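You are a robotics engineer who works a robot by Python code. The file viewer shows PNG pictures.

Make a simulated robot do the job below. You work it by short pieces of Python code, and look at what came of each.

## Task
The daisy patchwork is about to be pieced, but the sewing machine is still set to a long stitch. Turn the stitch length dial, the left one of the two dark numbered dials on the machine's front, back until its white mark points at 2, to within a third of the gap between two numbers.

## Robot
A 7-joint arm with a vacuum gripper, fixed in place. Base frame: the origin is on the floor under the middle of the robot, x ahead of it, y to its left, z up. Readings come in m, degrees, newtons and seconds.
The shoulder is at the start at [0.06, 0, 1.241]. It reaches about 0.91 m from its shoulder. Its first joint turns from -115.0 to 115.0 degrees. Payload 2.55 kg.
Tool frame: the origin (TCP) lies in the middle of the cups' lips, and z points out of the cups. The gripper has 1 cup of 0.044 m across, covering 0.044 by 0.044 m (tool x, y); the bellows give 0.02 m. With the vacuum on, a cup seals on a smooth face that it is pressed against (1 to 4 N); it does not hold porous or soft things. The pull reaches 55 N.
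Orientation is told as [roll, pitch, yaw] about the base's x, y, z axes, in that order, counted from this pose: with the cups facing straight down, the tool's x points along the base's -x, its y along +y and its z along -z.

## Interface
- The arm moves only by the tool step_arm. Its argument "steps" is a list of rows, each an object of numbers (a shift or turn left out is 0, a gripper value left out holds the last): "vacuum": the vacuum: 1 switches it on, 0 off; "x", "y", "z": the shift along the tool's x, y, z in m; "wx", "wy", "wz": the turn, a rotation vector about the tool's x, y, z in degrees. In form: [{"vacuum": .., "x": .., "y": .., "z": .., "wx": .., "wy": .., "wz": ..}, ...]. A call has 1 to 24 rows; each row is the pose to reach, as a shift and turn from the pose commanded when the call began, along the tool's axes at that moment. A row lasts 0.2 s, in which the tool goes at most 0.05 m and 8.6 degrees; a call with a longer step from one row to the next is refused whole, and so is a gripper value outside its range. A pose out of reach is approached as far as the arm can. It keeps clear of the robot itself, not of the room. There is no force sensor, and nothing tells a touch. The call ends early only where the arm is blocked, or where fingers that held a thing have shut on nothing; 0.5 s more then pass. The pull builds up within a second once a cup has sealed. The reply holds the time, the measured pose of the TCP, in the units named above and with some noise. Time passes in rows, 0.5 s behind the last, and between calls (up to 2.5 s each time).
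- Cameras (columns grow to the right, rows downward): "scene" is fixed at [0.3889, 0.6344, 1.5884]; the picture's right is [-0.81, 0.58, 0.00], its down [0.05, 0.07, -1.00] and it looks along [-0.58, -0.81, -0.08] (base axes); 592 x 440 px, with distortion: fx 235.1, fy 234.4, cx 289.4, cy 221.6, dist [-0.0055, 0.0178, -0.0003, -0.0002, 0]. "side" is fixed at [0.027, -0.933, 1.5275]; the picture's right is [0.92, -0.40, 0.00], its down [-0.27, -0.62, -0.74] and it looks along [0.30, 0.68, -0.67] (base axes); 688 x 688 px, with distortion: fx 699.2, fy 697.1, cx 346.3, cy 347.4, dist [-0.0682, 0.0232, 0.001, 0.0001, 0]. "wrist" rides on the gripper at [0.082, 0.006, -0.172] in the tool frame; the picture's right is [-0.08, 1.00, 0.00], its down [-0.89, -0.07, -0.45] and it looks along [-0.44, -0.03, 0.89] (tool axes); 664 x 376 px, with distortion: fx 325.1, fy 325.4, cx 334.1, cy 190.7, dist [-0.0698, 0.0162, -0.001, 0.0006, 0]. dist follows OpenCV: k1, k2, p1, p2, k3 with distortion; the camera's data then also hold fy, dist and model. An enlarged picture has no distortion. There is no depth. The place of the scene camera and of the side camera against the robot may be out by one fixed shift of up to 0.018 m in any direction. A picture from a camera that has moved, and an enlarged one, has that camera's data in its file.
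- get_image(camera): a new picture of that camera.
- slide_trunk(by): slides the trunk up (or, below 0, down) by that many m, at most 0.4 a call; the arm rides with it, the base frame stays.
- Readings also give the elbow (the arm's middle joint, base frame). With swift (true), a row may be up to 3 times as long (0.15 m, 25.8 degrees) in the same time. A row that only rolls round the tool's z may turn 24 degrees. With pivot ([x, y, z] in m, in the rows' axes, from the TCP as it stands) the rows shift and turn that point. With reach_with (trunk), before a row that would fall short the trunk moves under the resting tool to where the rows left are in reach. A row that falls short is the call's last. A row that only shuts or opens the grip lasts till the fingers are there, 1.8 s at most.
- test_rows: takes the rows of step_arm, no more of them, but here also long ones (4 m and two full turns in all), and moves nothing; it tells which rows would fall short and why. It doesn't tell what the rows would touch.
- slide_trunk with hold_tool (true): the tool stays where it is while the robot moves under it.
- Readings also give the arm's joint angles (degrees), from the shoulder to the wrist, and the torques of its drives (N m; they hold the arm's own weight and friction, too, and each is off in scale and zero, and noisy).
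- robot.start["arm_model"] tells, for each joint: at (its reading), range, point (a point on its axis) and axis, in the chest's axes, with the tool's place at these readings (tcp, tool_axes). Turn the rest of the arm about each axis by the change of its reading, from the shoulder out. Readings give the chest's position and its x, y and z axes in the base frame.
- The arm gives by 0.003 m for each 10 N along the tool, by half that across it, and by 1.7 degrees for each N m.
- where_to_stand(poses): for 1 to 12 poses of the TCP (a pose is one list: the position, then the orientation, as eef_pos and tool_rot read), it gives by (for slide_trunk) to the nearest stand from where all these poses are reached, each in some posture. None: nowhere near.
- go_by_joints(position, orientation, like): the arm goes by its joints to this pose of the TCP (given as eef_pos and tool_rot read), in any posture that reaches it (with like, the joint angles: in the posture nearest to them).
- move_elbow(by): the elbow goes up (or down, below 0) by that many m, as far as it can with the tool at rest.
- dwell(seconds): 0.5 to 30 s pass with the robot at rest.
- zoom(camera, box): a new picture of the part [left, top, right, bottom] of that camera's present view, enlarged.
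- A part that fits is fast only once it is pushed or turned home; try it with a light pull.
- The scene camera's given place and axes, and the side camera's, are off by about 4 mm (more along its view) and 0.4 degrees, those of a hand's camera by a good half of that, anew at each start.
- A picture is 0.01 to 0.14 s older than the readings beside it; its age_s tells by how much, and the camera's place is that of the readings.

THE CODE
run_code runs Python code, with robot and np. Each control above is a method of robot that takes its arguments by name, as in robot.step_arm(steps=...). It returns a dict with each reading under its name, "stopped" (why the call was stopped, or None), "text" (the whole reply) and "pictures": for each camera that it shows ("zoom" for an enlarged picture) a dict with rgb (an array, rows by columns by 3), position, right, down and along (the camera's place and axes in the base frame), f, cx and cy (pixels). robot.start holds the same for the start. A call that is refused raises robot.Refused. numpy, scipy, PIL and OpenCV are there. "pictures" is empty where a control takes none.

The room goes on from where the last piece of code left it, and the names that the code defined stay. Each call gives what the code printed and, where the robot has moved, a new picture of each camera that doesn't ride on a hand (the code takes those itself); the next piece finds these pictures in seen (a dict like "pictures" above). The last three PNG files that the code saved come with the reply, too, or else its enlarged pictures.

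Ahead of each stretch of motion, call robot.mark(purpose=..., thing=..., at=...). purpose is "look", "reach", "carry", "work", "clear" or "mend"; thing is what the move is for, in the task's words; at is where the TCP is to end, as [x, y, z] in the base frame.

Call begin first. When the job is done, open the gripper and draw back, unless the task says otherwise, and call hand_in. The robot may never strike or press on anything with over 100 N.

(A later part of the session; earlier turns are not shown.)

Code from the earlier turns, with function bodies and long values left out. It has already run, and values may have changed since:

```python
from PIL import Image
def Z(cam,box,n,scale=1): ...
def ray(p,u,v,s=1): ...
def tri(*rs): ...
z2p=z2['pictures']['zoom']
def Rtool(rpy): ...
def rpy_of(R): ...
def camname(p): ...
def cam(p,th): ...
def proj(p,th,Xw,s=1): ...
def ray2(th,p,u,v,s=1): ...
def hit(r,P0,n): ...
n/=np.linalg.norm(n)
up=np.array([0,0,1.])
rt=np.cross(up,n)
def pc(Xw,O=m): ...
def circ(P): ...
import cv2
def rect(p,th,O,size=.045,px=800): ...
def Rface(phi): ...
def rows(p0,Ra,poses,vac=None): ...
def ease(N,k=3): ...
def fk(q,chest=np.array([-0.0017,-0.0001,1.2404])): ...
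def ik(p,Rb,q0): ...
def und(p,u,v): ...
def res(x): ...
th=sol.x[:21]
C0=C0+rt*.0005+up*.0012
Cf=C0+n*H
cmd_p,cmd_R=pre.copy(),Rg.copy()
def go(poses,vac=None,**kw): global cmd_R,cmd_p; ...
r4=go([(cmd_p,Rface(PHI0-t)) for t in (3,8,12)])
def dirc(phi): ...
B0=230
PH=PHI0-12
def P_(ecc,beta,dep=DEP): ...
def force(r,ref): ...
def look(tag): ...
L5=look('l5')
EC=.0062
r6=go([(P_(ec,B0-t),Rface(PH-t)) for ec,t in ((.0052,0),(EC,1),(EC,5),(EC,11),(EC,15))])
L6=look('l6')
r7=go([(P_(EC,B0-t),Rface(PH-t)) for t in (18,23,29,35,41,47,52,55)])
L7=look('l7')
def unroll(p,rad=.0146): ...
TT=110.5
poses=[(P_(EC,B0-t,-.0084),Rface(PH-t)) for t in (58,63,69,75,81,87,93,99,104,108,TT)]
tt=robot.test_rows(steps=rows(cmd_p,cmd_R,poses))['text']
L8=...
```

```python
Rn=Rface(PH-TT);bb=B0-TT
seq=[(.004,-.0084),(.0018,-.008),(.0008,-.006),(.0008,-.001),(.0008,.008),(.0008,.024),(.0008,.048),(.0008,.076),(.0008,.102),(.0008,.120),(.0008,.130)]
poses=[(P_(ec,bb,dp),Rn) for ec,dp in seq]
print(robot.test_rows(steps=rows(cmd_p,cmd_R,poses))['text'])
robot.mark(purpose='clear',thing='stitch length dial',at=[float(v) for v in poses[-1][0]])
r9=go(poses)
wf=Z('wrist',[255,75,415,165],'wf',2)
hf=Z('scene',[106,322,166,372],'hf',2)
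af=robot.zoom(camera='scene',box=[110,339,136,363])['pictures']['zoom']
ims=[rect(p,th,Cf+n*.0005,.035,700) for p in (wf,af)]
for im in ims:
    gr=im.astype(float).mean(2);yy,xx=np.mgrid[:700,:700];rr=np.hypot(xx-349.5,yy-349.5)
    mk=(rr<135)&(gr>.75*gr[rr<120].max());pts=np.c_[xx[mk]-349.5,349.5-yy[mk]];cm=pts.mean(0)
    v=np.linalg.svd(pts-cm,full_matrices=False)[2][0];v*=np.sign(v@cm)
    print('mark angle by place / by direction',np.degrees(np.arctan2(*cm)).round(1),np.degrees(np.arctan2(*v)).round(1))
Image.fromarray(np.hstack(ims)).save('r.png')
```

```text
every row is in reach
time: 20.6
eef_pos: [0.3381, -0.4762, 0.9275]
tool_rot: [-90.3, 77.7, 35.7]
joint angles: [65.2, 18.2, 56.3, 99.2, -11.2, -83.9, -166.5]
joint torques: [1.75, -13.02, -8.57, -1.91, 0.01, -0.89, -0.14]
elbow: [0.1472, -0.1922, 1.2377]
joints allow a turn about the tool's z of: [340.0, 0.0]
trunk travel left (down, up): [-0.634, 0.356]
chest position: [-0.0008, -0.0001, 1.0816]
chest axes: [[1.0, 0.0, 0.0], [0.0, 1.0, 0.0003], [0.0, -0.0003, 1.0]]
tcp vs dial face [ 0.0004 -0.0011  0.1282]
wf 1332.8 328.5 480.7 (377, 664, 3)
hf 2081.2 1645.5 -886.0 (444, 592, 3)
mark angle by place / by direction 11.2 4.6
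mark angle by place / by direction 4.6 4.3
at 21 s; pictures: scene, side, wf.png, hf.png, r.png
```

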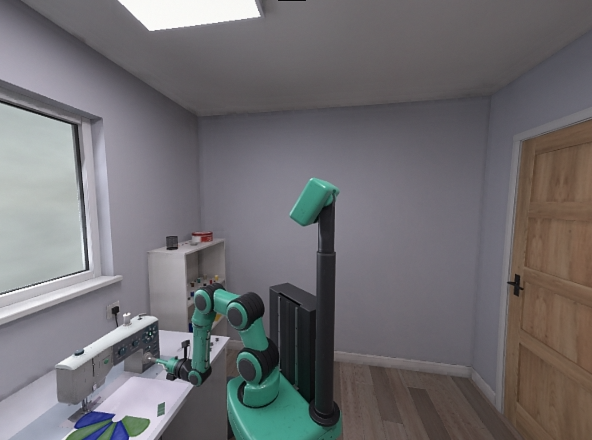

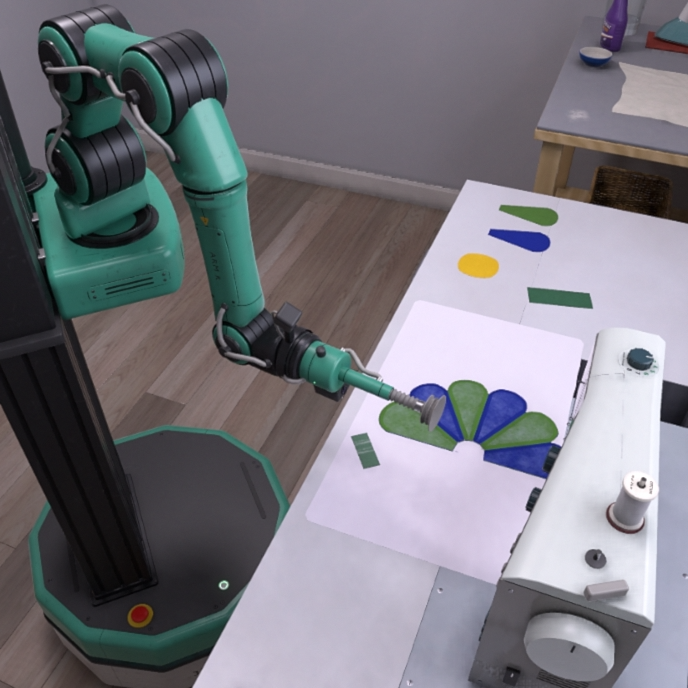

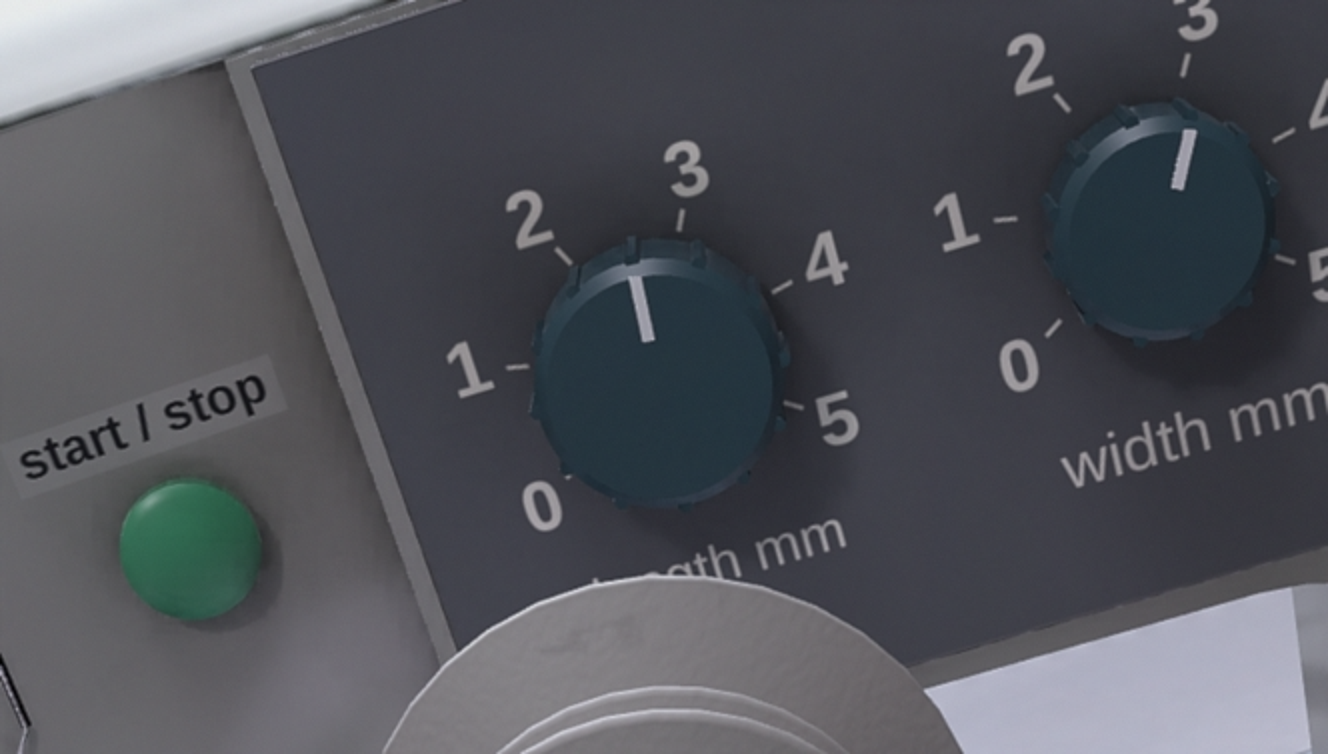

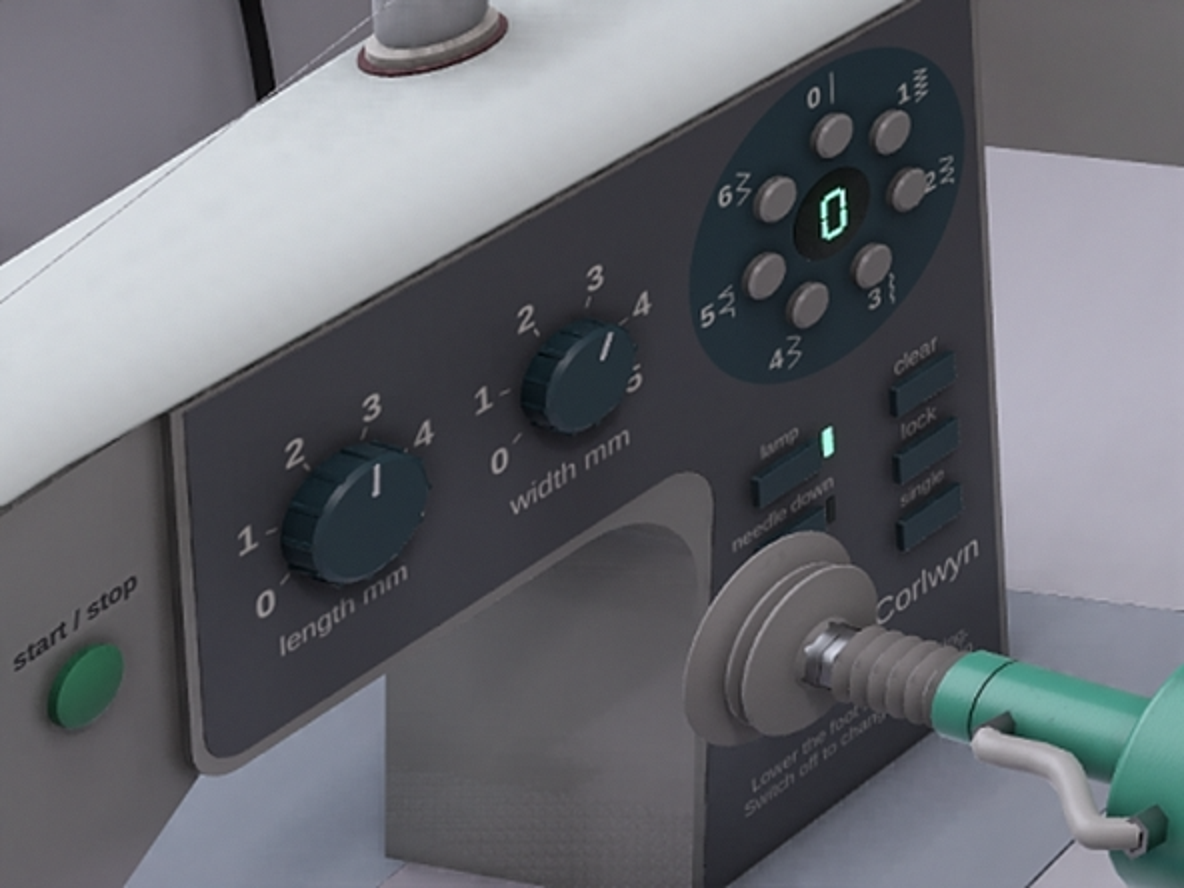

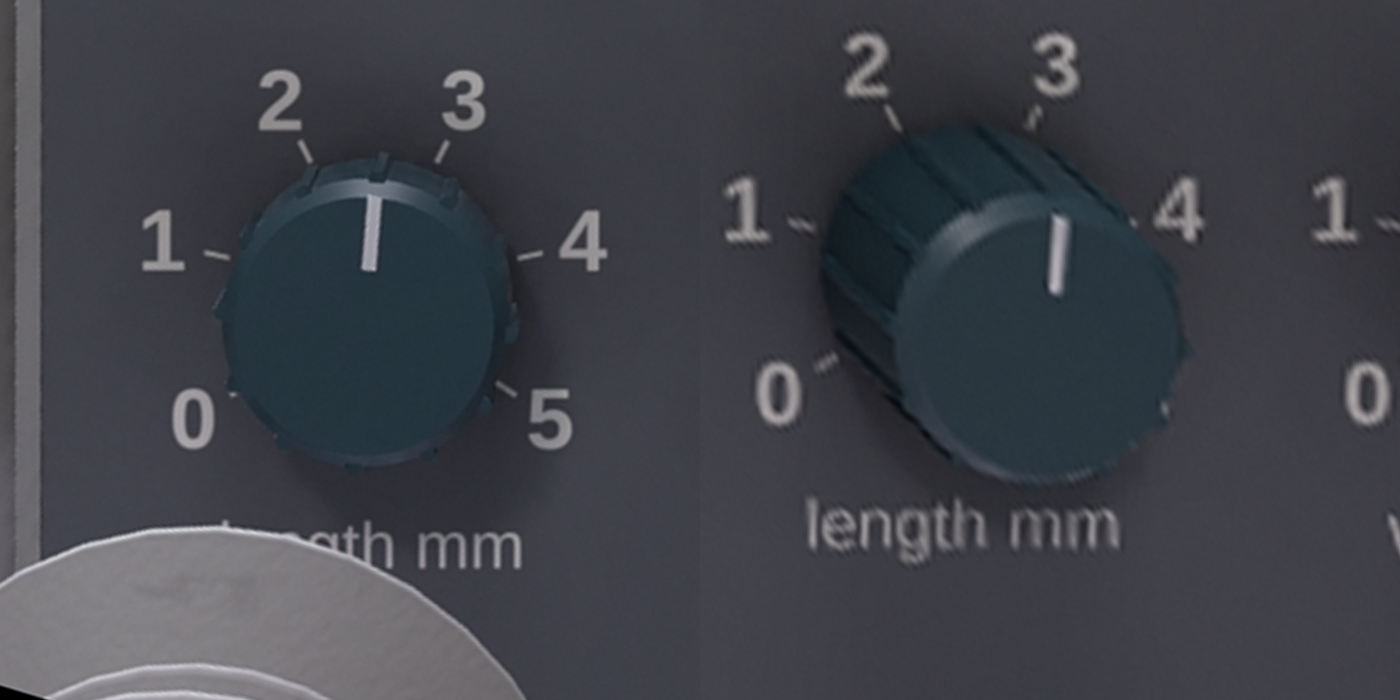

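```python
T0=16;EC=.0064
deps=[.125,.114,.098,.080,.063,.047,.033,.021,.012,.005,.000,-.004,-.007,-.008]
ph0=PH-TT;ph1=PH-T0
fr=np.r_[ease(13,2),1]
poses=[(P_(.0005,B0-T0,dp),Rface(ph0+(ph1-ph0)*s)) for dp,s in zip(deps,fr)]+[(P_(ec,B0-T0),Rface(ph1)) for ec in (.0025,.0042,.0056)]
print(np.diff(np.r_[0,fr]).max()*(ph1-ph0))
tt=robot.test_rows(steps=rows(cmd_p,cmd_R,poses))['text'];print(tt)
if 'every row is in reach' in tt:
    robot.mark(purpose='mend',thing='stitch length dial',at=[float(v) for v in poses[-1][0]])
    r10=go(poses);force(r10,r4)
    L10=look('l10')
    poses=[(P_(EC,B0-T0-t),Rface(PH-T0-t)) for t in (1,5,11,17,22,25)]
    robot.mark(purpose='work',thing='stitch length dial',at=[float(v) for v in poses[-1][0]])
    r11=go(poses);force(r11,r4)
    L11=look('l11')
    Image.fromarray(np.vstack([unroll(p) for p in (z2p,L8[0],L10[0],L11[0])])).save('un.png')
```

```text
8.590909090909093
every row is in reach
time: 24.2
eef_pos: [0.4222, -0.5841, 0.9251]
tool_rot: [-89.9, -16.9, 35.8]
joint angles: [60.9, 36.8, 42.8, 76.5, -7.3, -66.2, -70.2]
joint torques: [0.48, -14.97, -9.24, -3.04, -0.06, -0.39, -0.23]
elbow: [0.1845, -0.2233, 1.2021]
joints allow a turn about the tool's z of: [240.0, -100.0]
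trunk travel left (down, up): [-0.634, 0.356]
chest position: [-0.0007, -0.0004, 1.0817]
chest axes: [[1.0, -0.0001, -0.0001], [0.0001, 1.0, 0.0006], [0.0001, -0.0006, 1.0]]
tcp vs dial face [-0.0044 -0.0035 -0.0085]
dtorque [-0.49  2.52  1.47  0.91 -0.14  0.42 -0.01] force by tool (right, up, out) [-0.5 -1.7  1.4]
time: 25.8
eef_pos: [0.4207, -0.5859, 0.924]
tool_rot: [-90.0, 7.9, 36.0]
joint angles: [61.2, 36.8, 43.4, 75.9, -7.7, -66.3, -94.9]
joint torques: [0.88, -14.53, -8.72, -2.05, -0.06, -0.01, -0.2]
elbow: [0.1818, -0.2251, 1.2021]
joints allow a turn about the tool's z of: [260.0, -70.0]
trunk travel left (down, up): [-0.634, 0.356]
chest position: [-0.0007, -0.0003, 1.0817]
chest axes: [[1.0, 0.0, 0.0], [0.0, 1.0, 0.0004], [0.0, -0.0004, 1.0]]
tcp vs dial face [-0.0022 -0.0046 -0.0091]
dtorque [-0.09  2.96  1.99  1.9  -0.14  0.8   0.02] force by tool (right, up, out) [-0.4 -3.   1.9]
at 26 s; pictures: scene, side, l11_fix.png, l11_w.png, un.png
```

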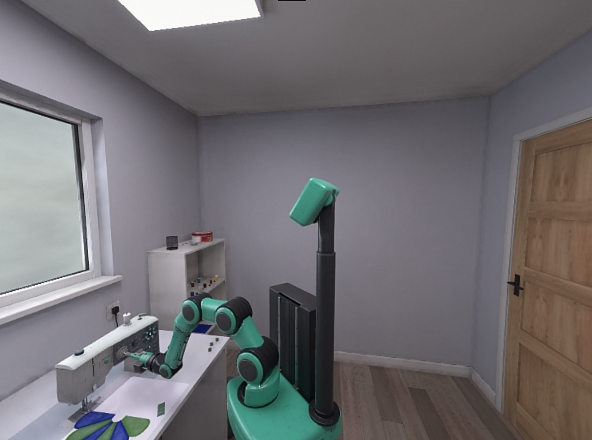

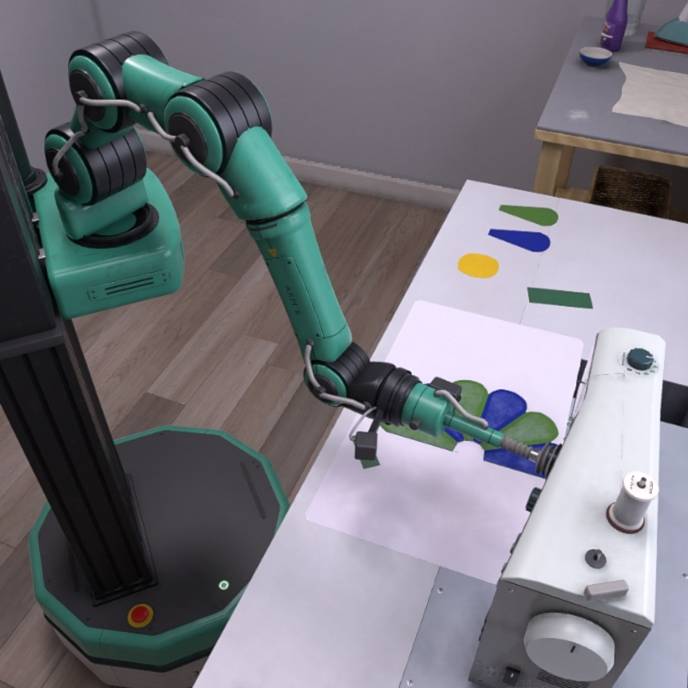

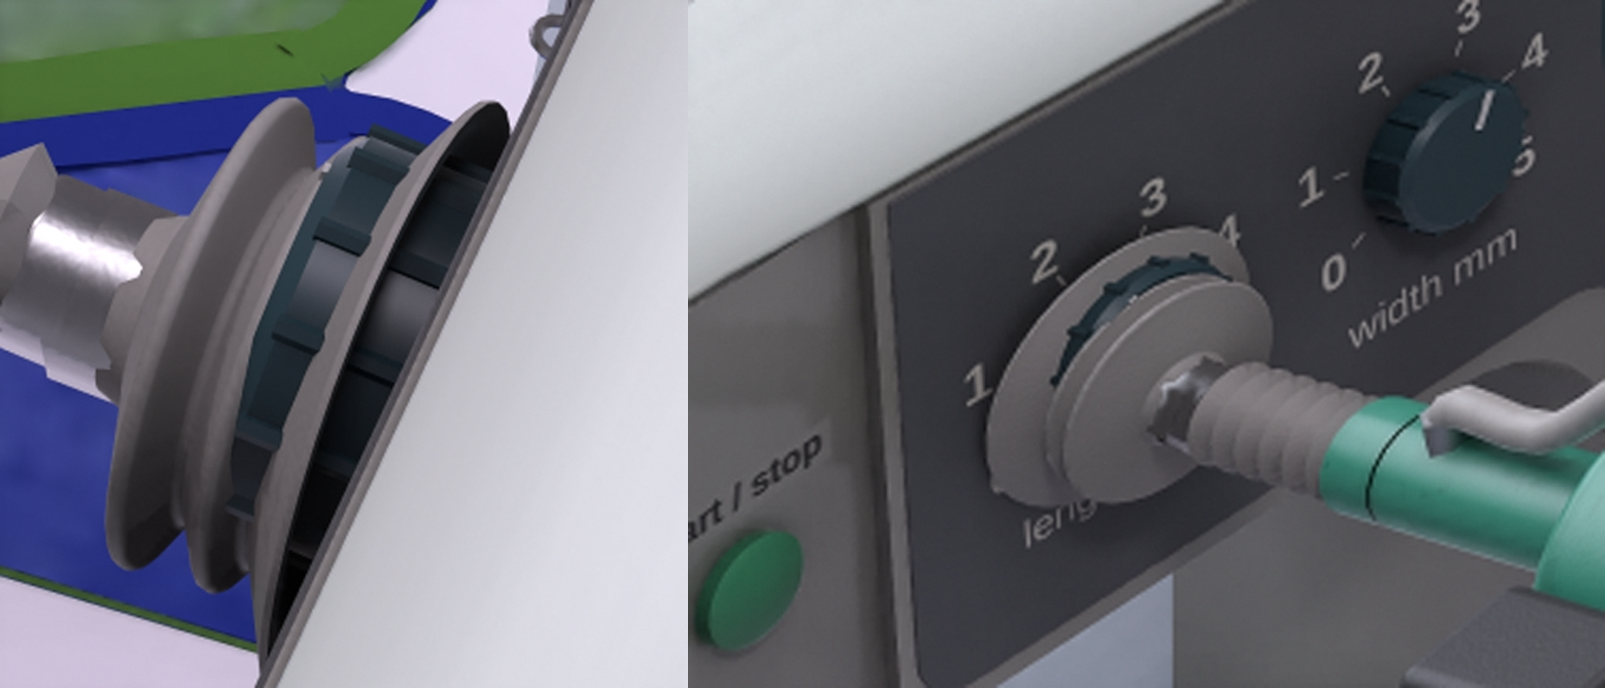

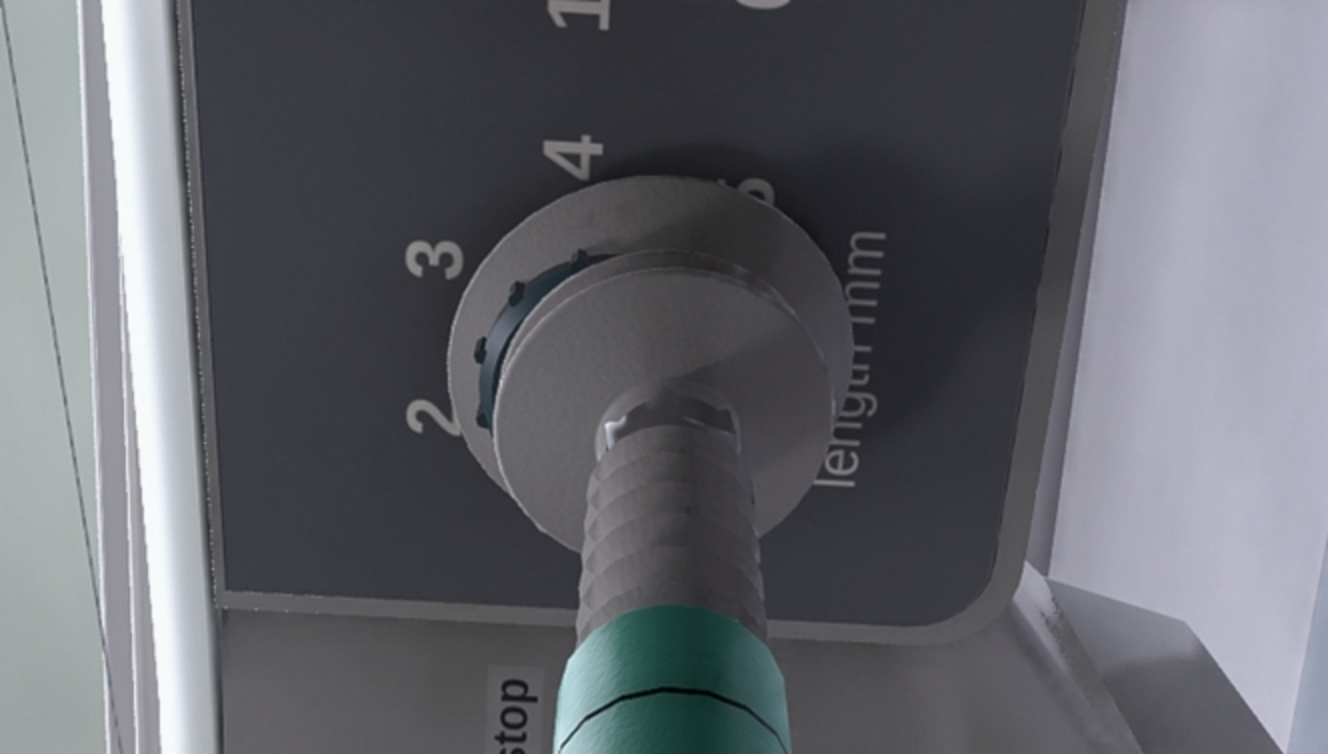

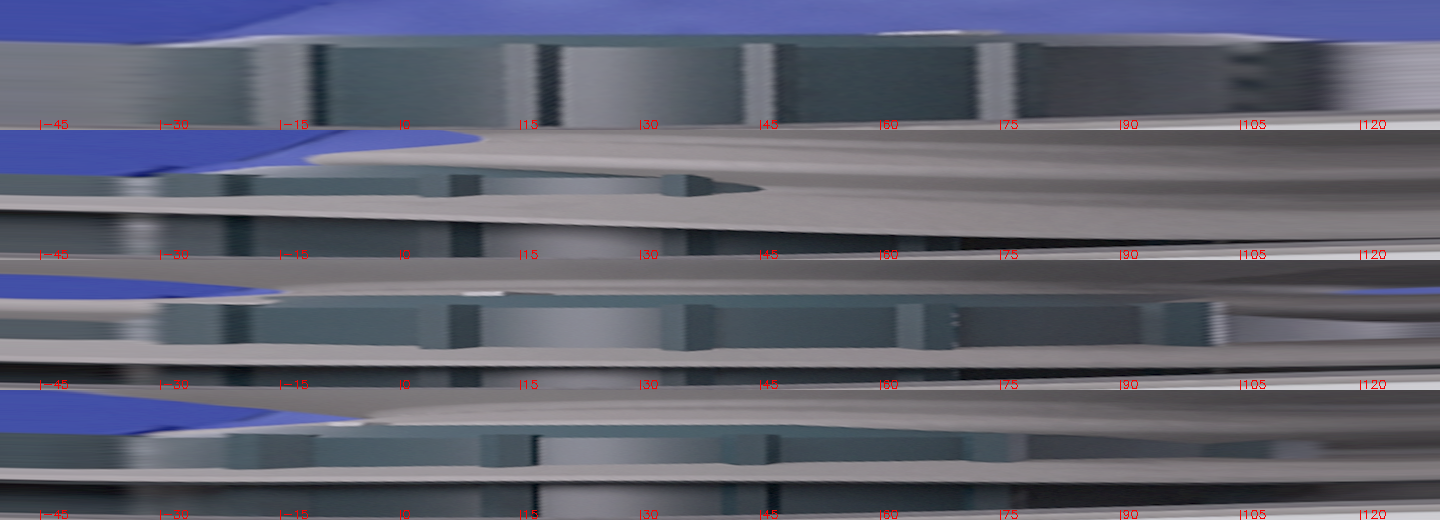

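```python
poses=[(P_(EC,B0-T0-t),Rface(PH-T0-t)) for t in (27.5,30.5,32.3)]
robot.mark(purpose='work',thing='stitch length dial',at=[float(v) for v in poses[-1][0]])
r12=go(poses);force(r12,r4)
L12=look('l12')
Image.fromarray(np.vstack([unroll(p) for p in (L10[0],L11[0],L12[0])])).save('un.png')
```

```text
time: 26.8
eef_pos: [0.4208, -0.5863, 0.9236]
tool_rot: [-89.8, 15.3, 35.9]
joint angles: [61.2, 36.7, 43.5, 75.8, -7.7, -66.0, -102.2]
joint torques: [1.68, -14.56, -8.71, -2.94, -0.16, -0.3, -0.14]
elbow: [0.1818, -0.2251, 1.2021]
joints allow a turn about the tool's z of: [270.0, -70.0]
trunk travel left (down, up): [-0.634, 0.356]
chest position: [-0.0007, -0.0003, 1.0816]
chest axes: [[1.0, 0.0, -0.0001], [0.0, 1.0, 0.0005], [0.0001, -0.0005, 1.0]]
tcp vs dial face [-0.002  -0.005  -0.0094]
dtorque [ 0.71  2.93  2.    1.01 -0.24  0.51  0.08] force by tool (right, up, out) [-0.6 -2.1  2. ]
at 27 s; pictures: scene, side, l12_fix.png, l12_w.png, un.png
```

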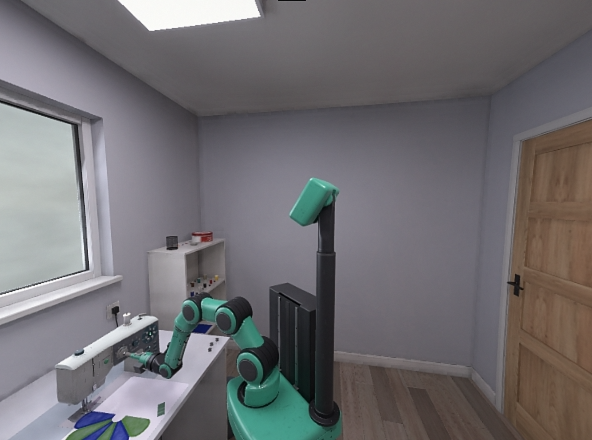

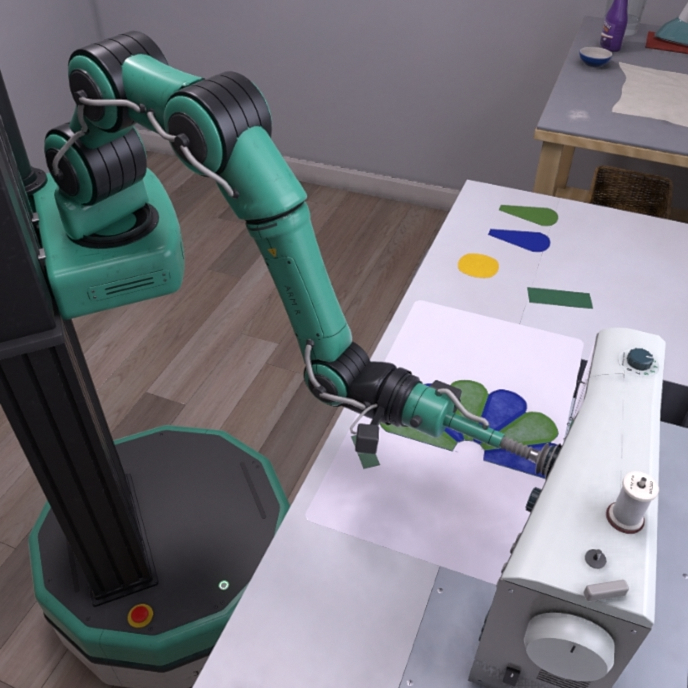

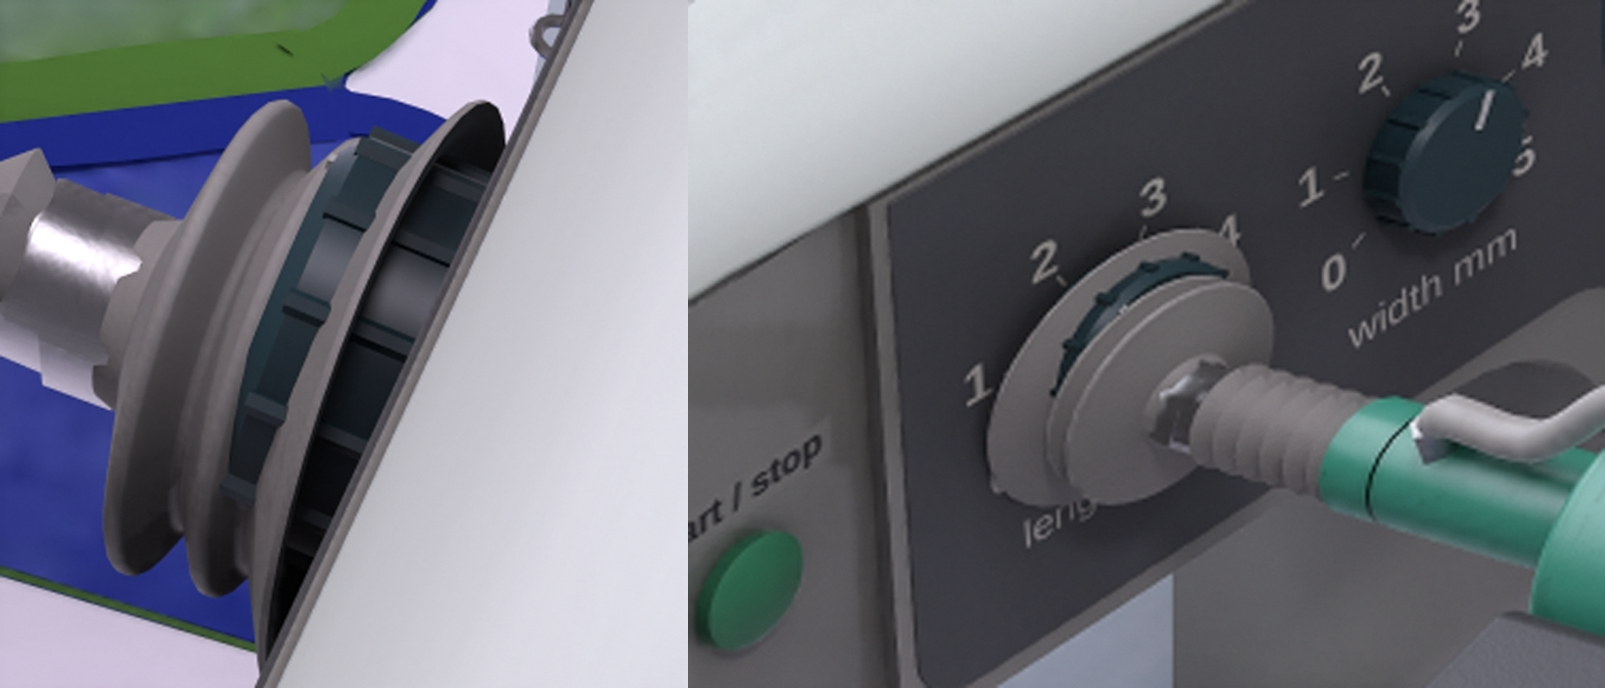

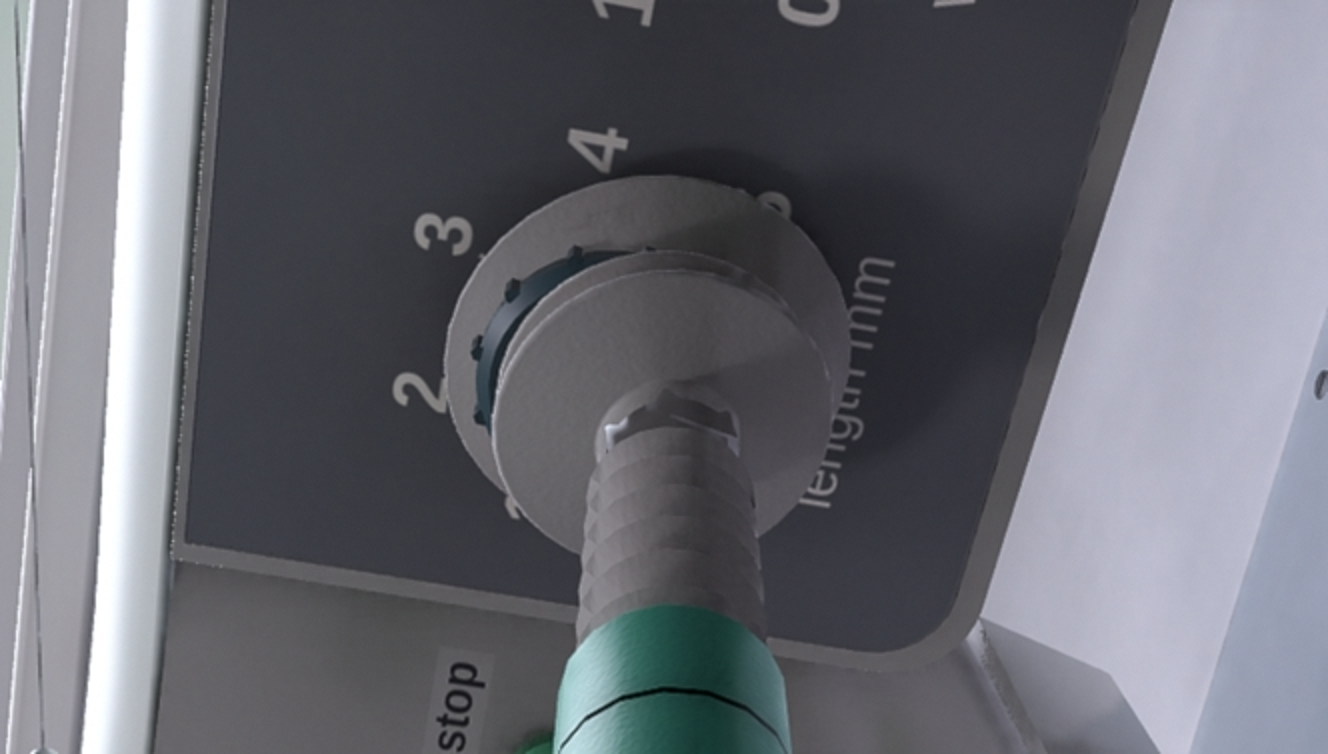

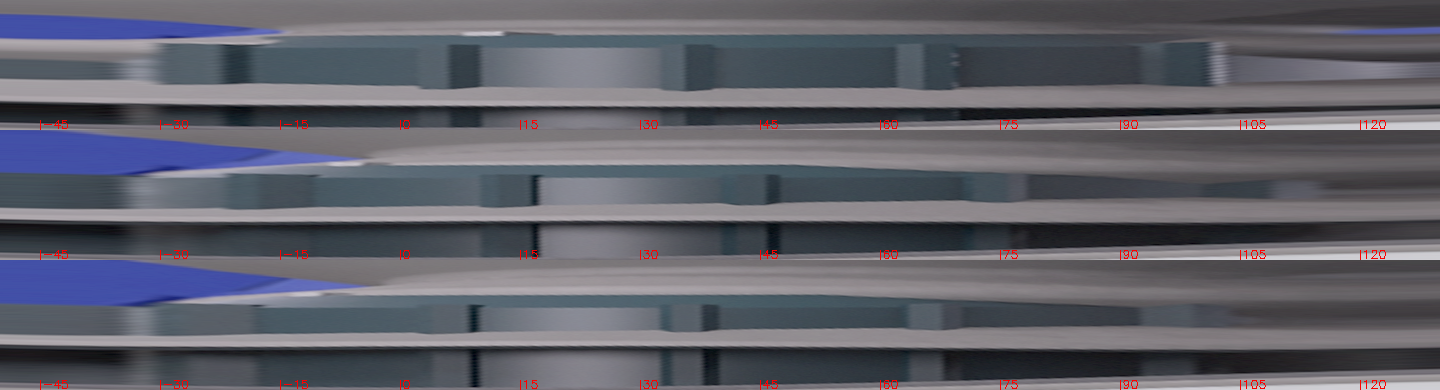

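```python
Rn=cmd_R.copy();bb=B0-T0-32.3
seq=[(.004,-.008),(.0015,-.008),(0,-.006),(0,-.001),(0,.008),(0,.024),(0,.048),(0,.076),(0,.104),(0,.128),(0,.143),(0,.15)]
poses=[(P_(ec,bb,dp),Rn) for ec,dp in seq]
tt=robot.test_rows(steps=rows(cmd_p,cmd_R,poses))['text'];print(tt)
assert 'every row is in reach' in tt
robot.mark(purpose='clear',thing='stitch length dial',at=[float(v) for v in poses[-1][0]])
r13=go(poses)
wf=Z('wrist',[255,70,415,160],'wf',2)
hf=Z('scene',[106,322,166,372],'hf',2)
af=robot.zoom(camera='scene',box=[110,339,136,363])['pictures']['zoom']
ims=[rect(p,th,Cf+n*.0005,.035,700) for p in (wf,af)]
for im in ims:
    gr=im.astype(float).mean(2);yy,xx=np.mgrid[:700,:700];rr=np.hypot(xx-349.5,yy-349.5)
    mk=(rr<135)&(gr>.75*gr[rr<120].max());pts=np.c_[xx[mk]-349.5,349.5-yy[mk]];cm=pts.mean(0)
    v=np.linalg.svd(pts-cm,full_matrices=False)[2][0];v*=np.sign(v@cm)
    print('mark angle by place / by direction',np.degrees(np.arctan2(*cm)).round(1),np.degrees(np.arctan2(*v)).round(1))
Image.fromarray(np.hstack(ims)).save('r.png')
```

```text
every row is in reach
time: 29.7
eef_pos: [0.3268, -0.4573, 0.9302]
tool_rot: [-89.8, 15.3, 35.9]
joint angles: [65.6, 16.1, 57.1, 103.3, -11.4, -86.3, -104.6]
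joint torques: [1.57, -11.08, -8.05, -2.14, -0.06, -0.93, -0.16]
elbow: [0.1436, -0.1851, 1.2431]
joints allow a turn about the tool's z of: [270.0, -60.0]
trunk travel left (down, up): [-0.634, 0.356]
chest position: [-0.001, 0.0, 1.0816]
chest axes: [[1.0, 0.0, 0.0001], [0.0, 1.0, 0.0001], [-0.0001, -0.0001, 1.0]]
tcp vs dial face [-0.0016  0.0016  0.1502]
wf 1332.1 328.3 501.3 (377, 664, 3)
hf 2081.2 1645.5 -886.0 (444, 592, 3)
mark angle by place / by direction -10.7 -14.5
mark angle by place / by direction -25.0 -25.9
at 30 s; pictures: scene, side, wf.png, hf.png, r.png
```

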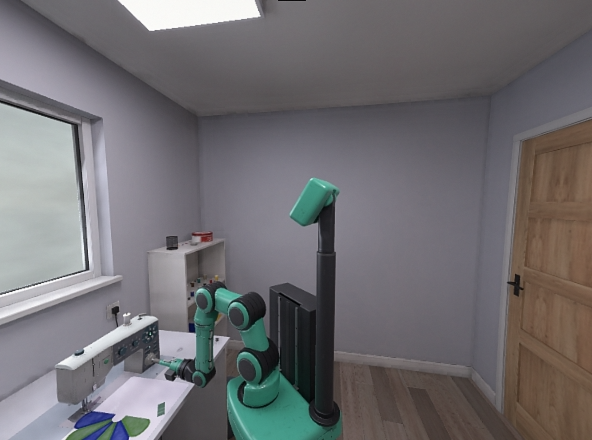

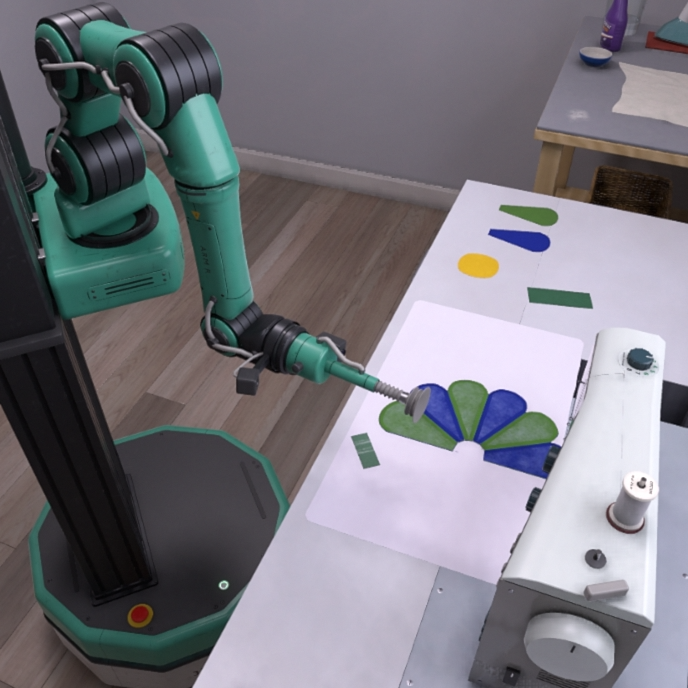

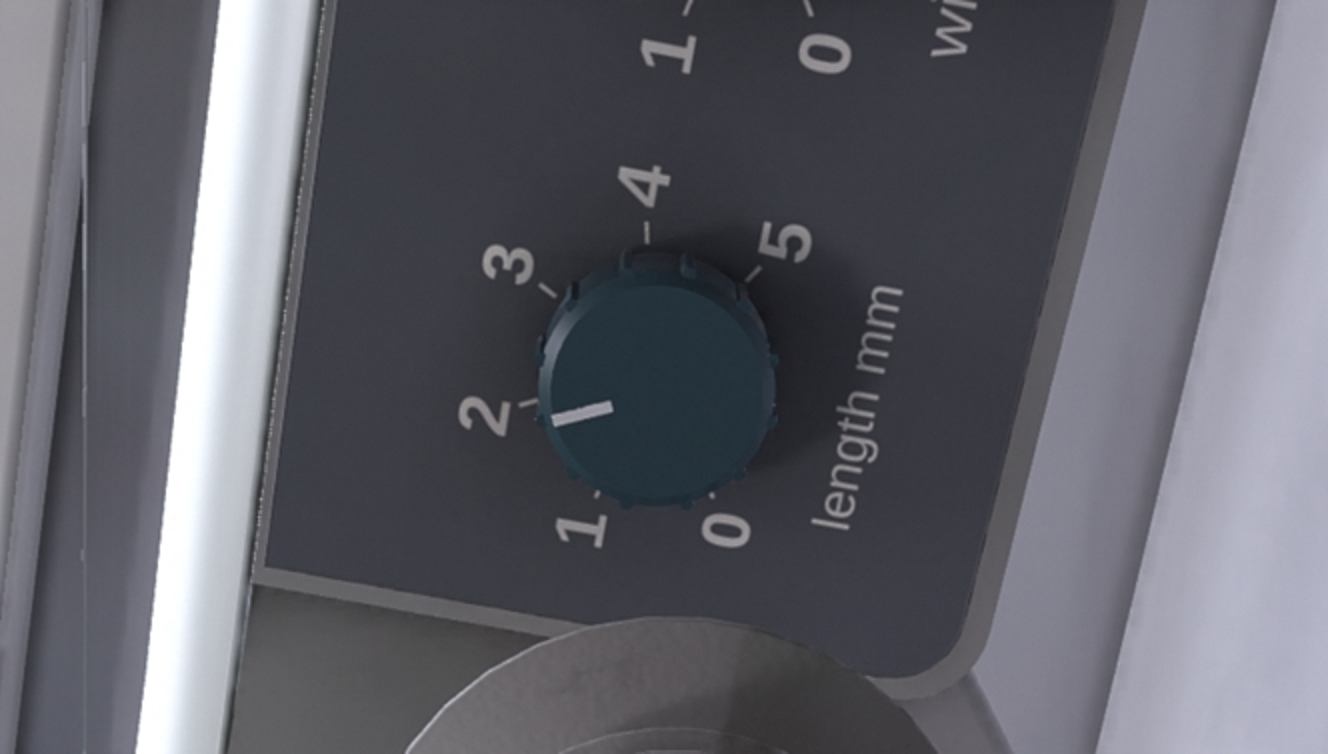

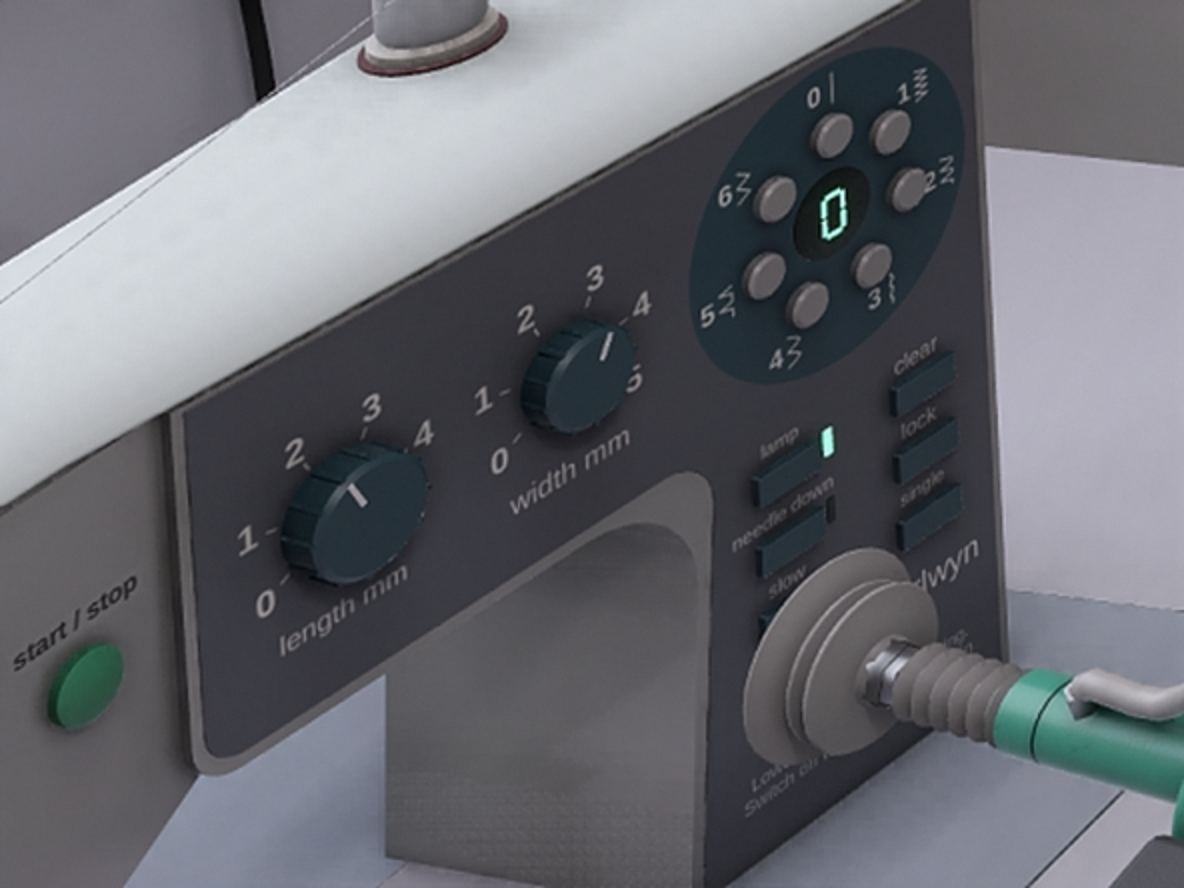

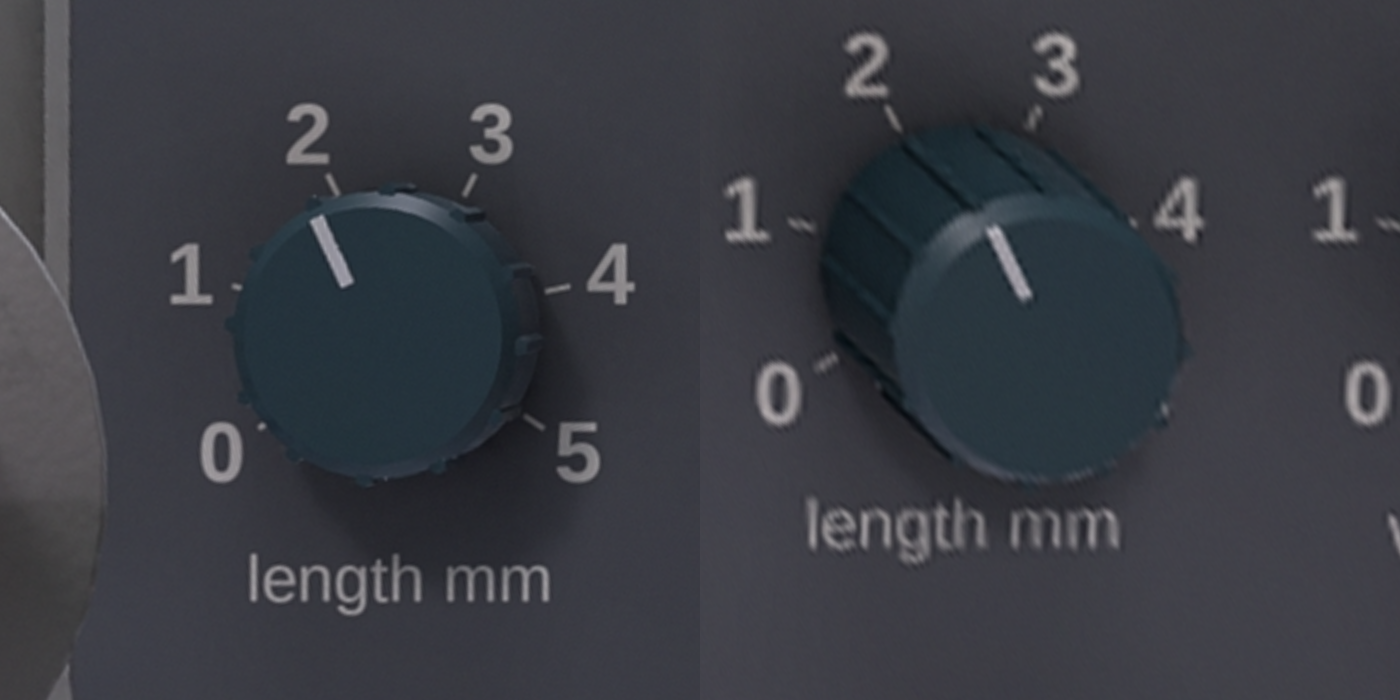

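Request:
hand_in()

```text
Handed in.
```

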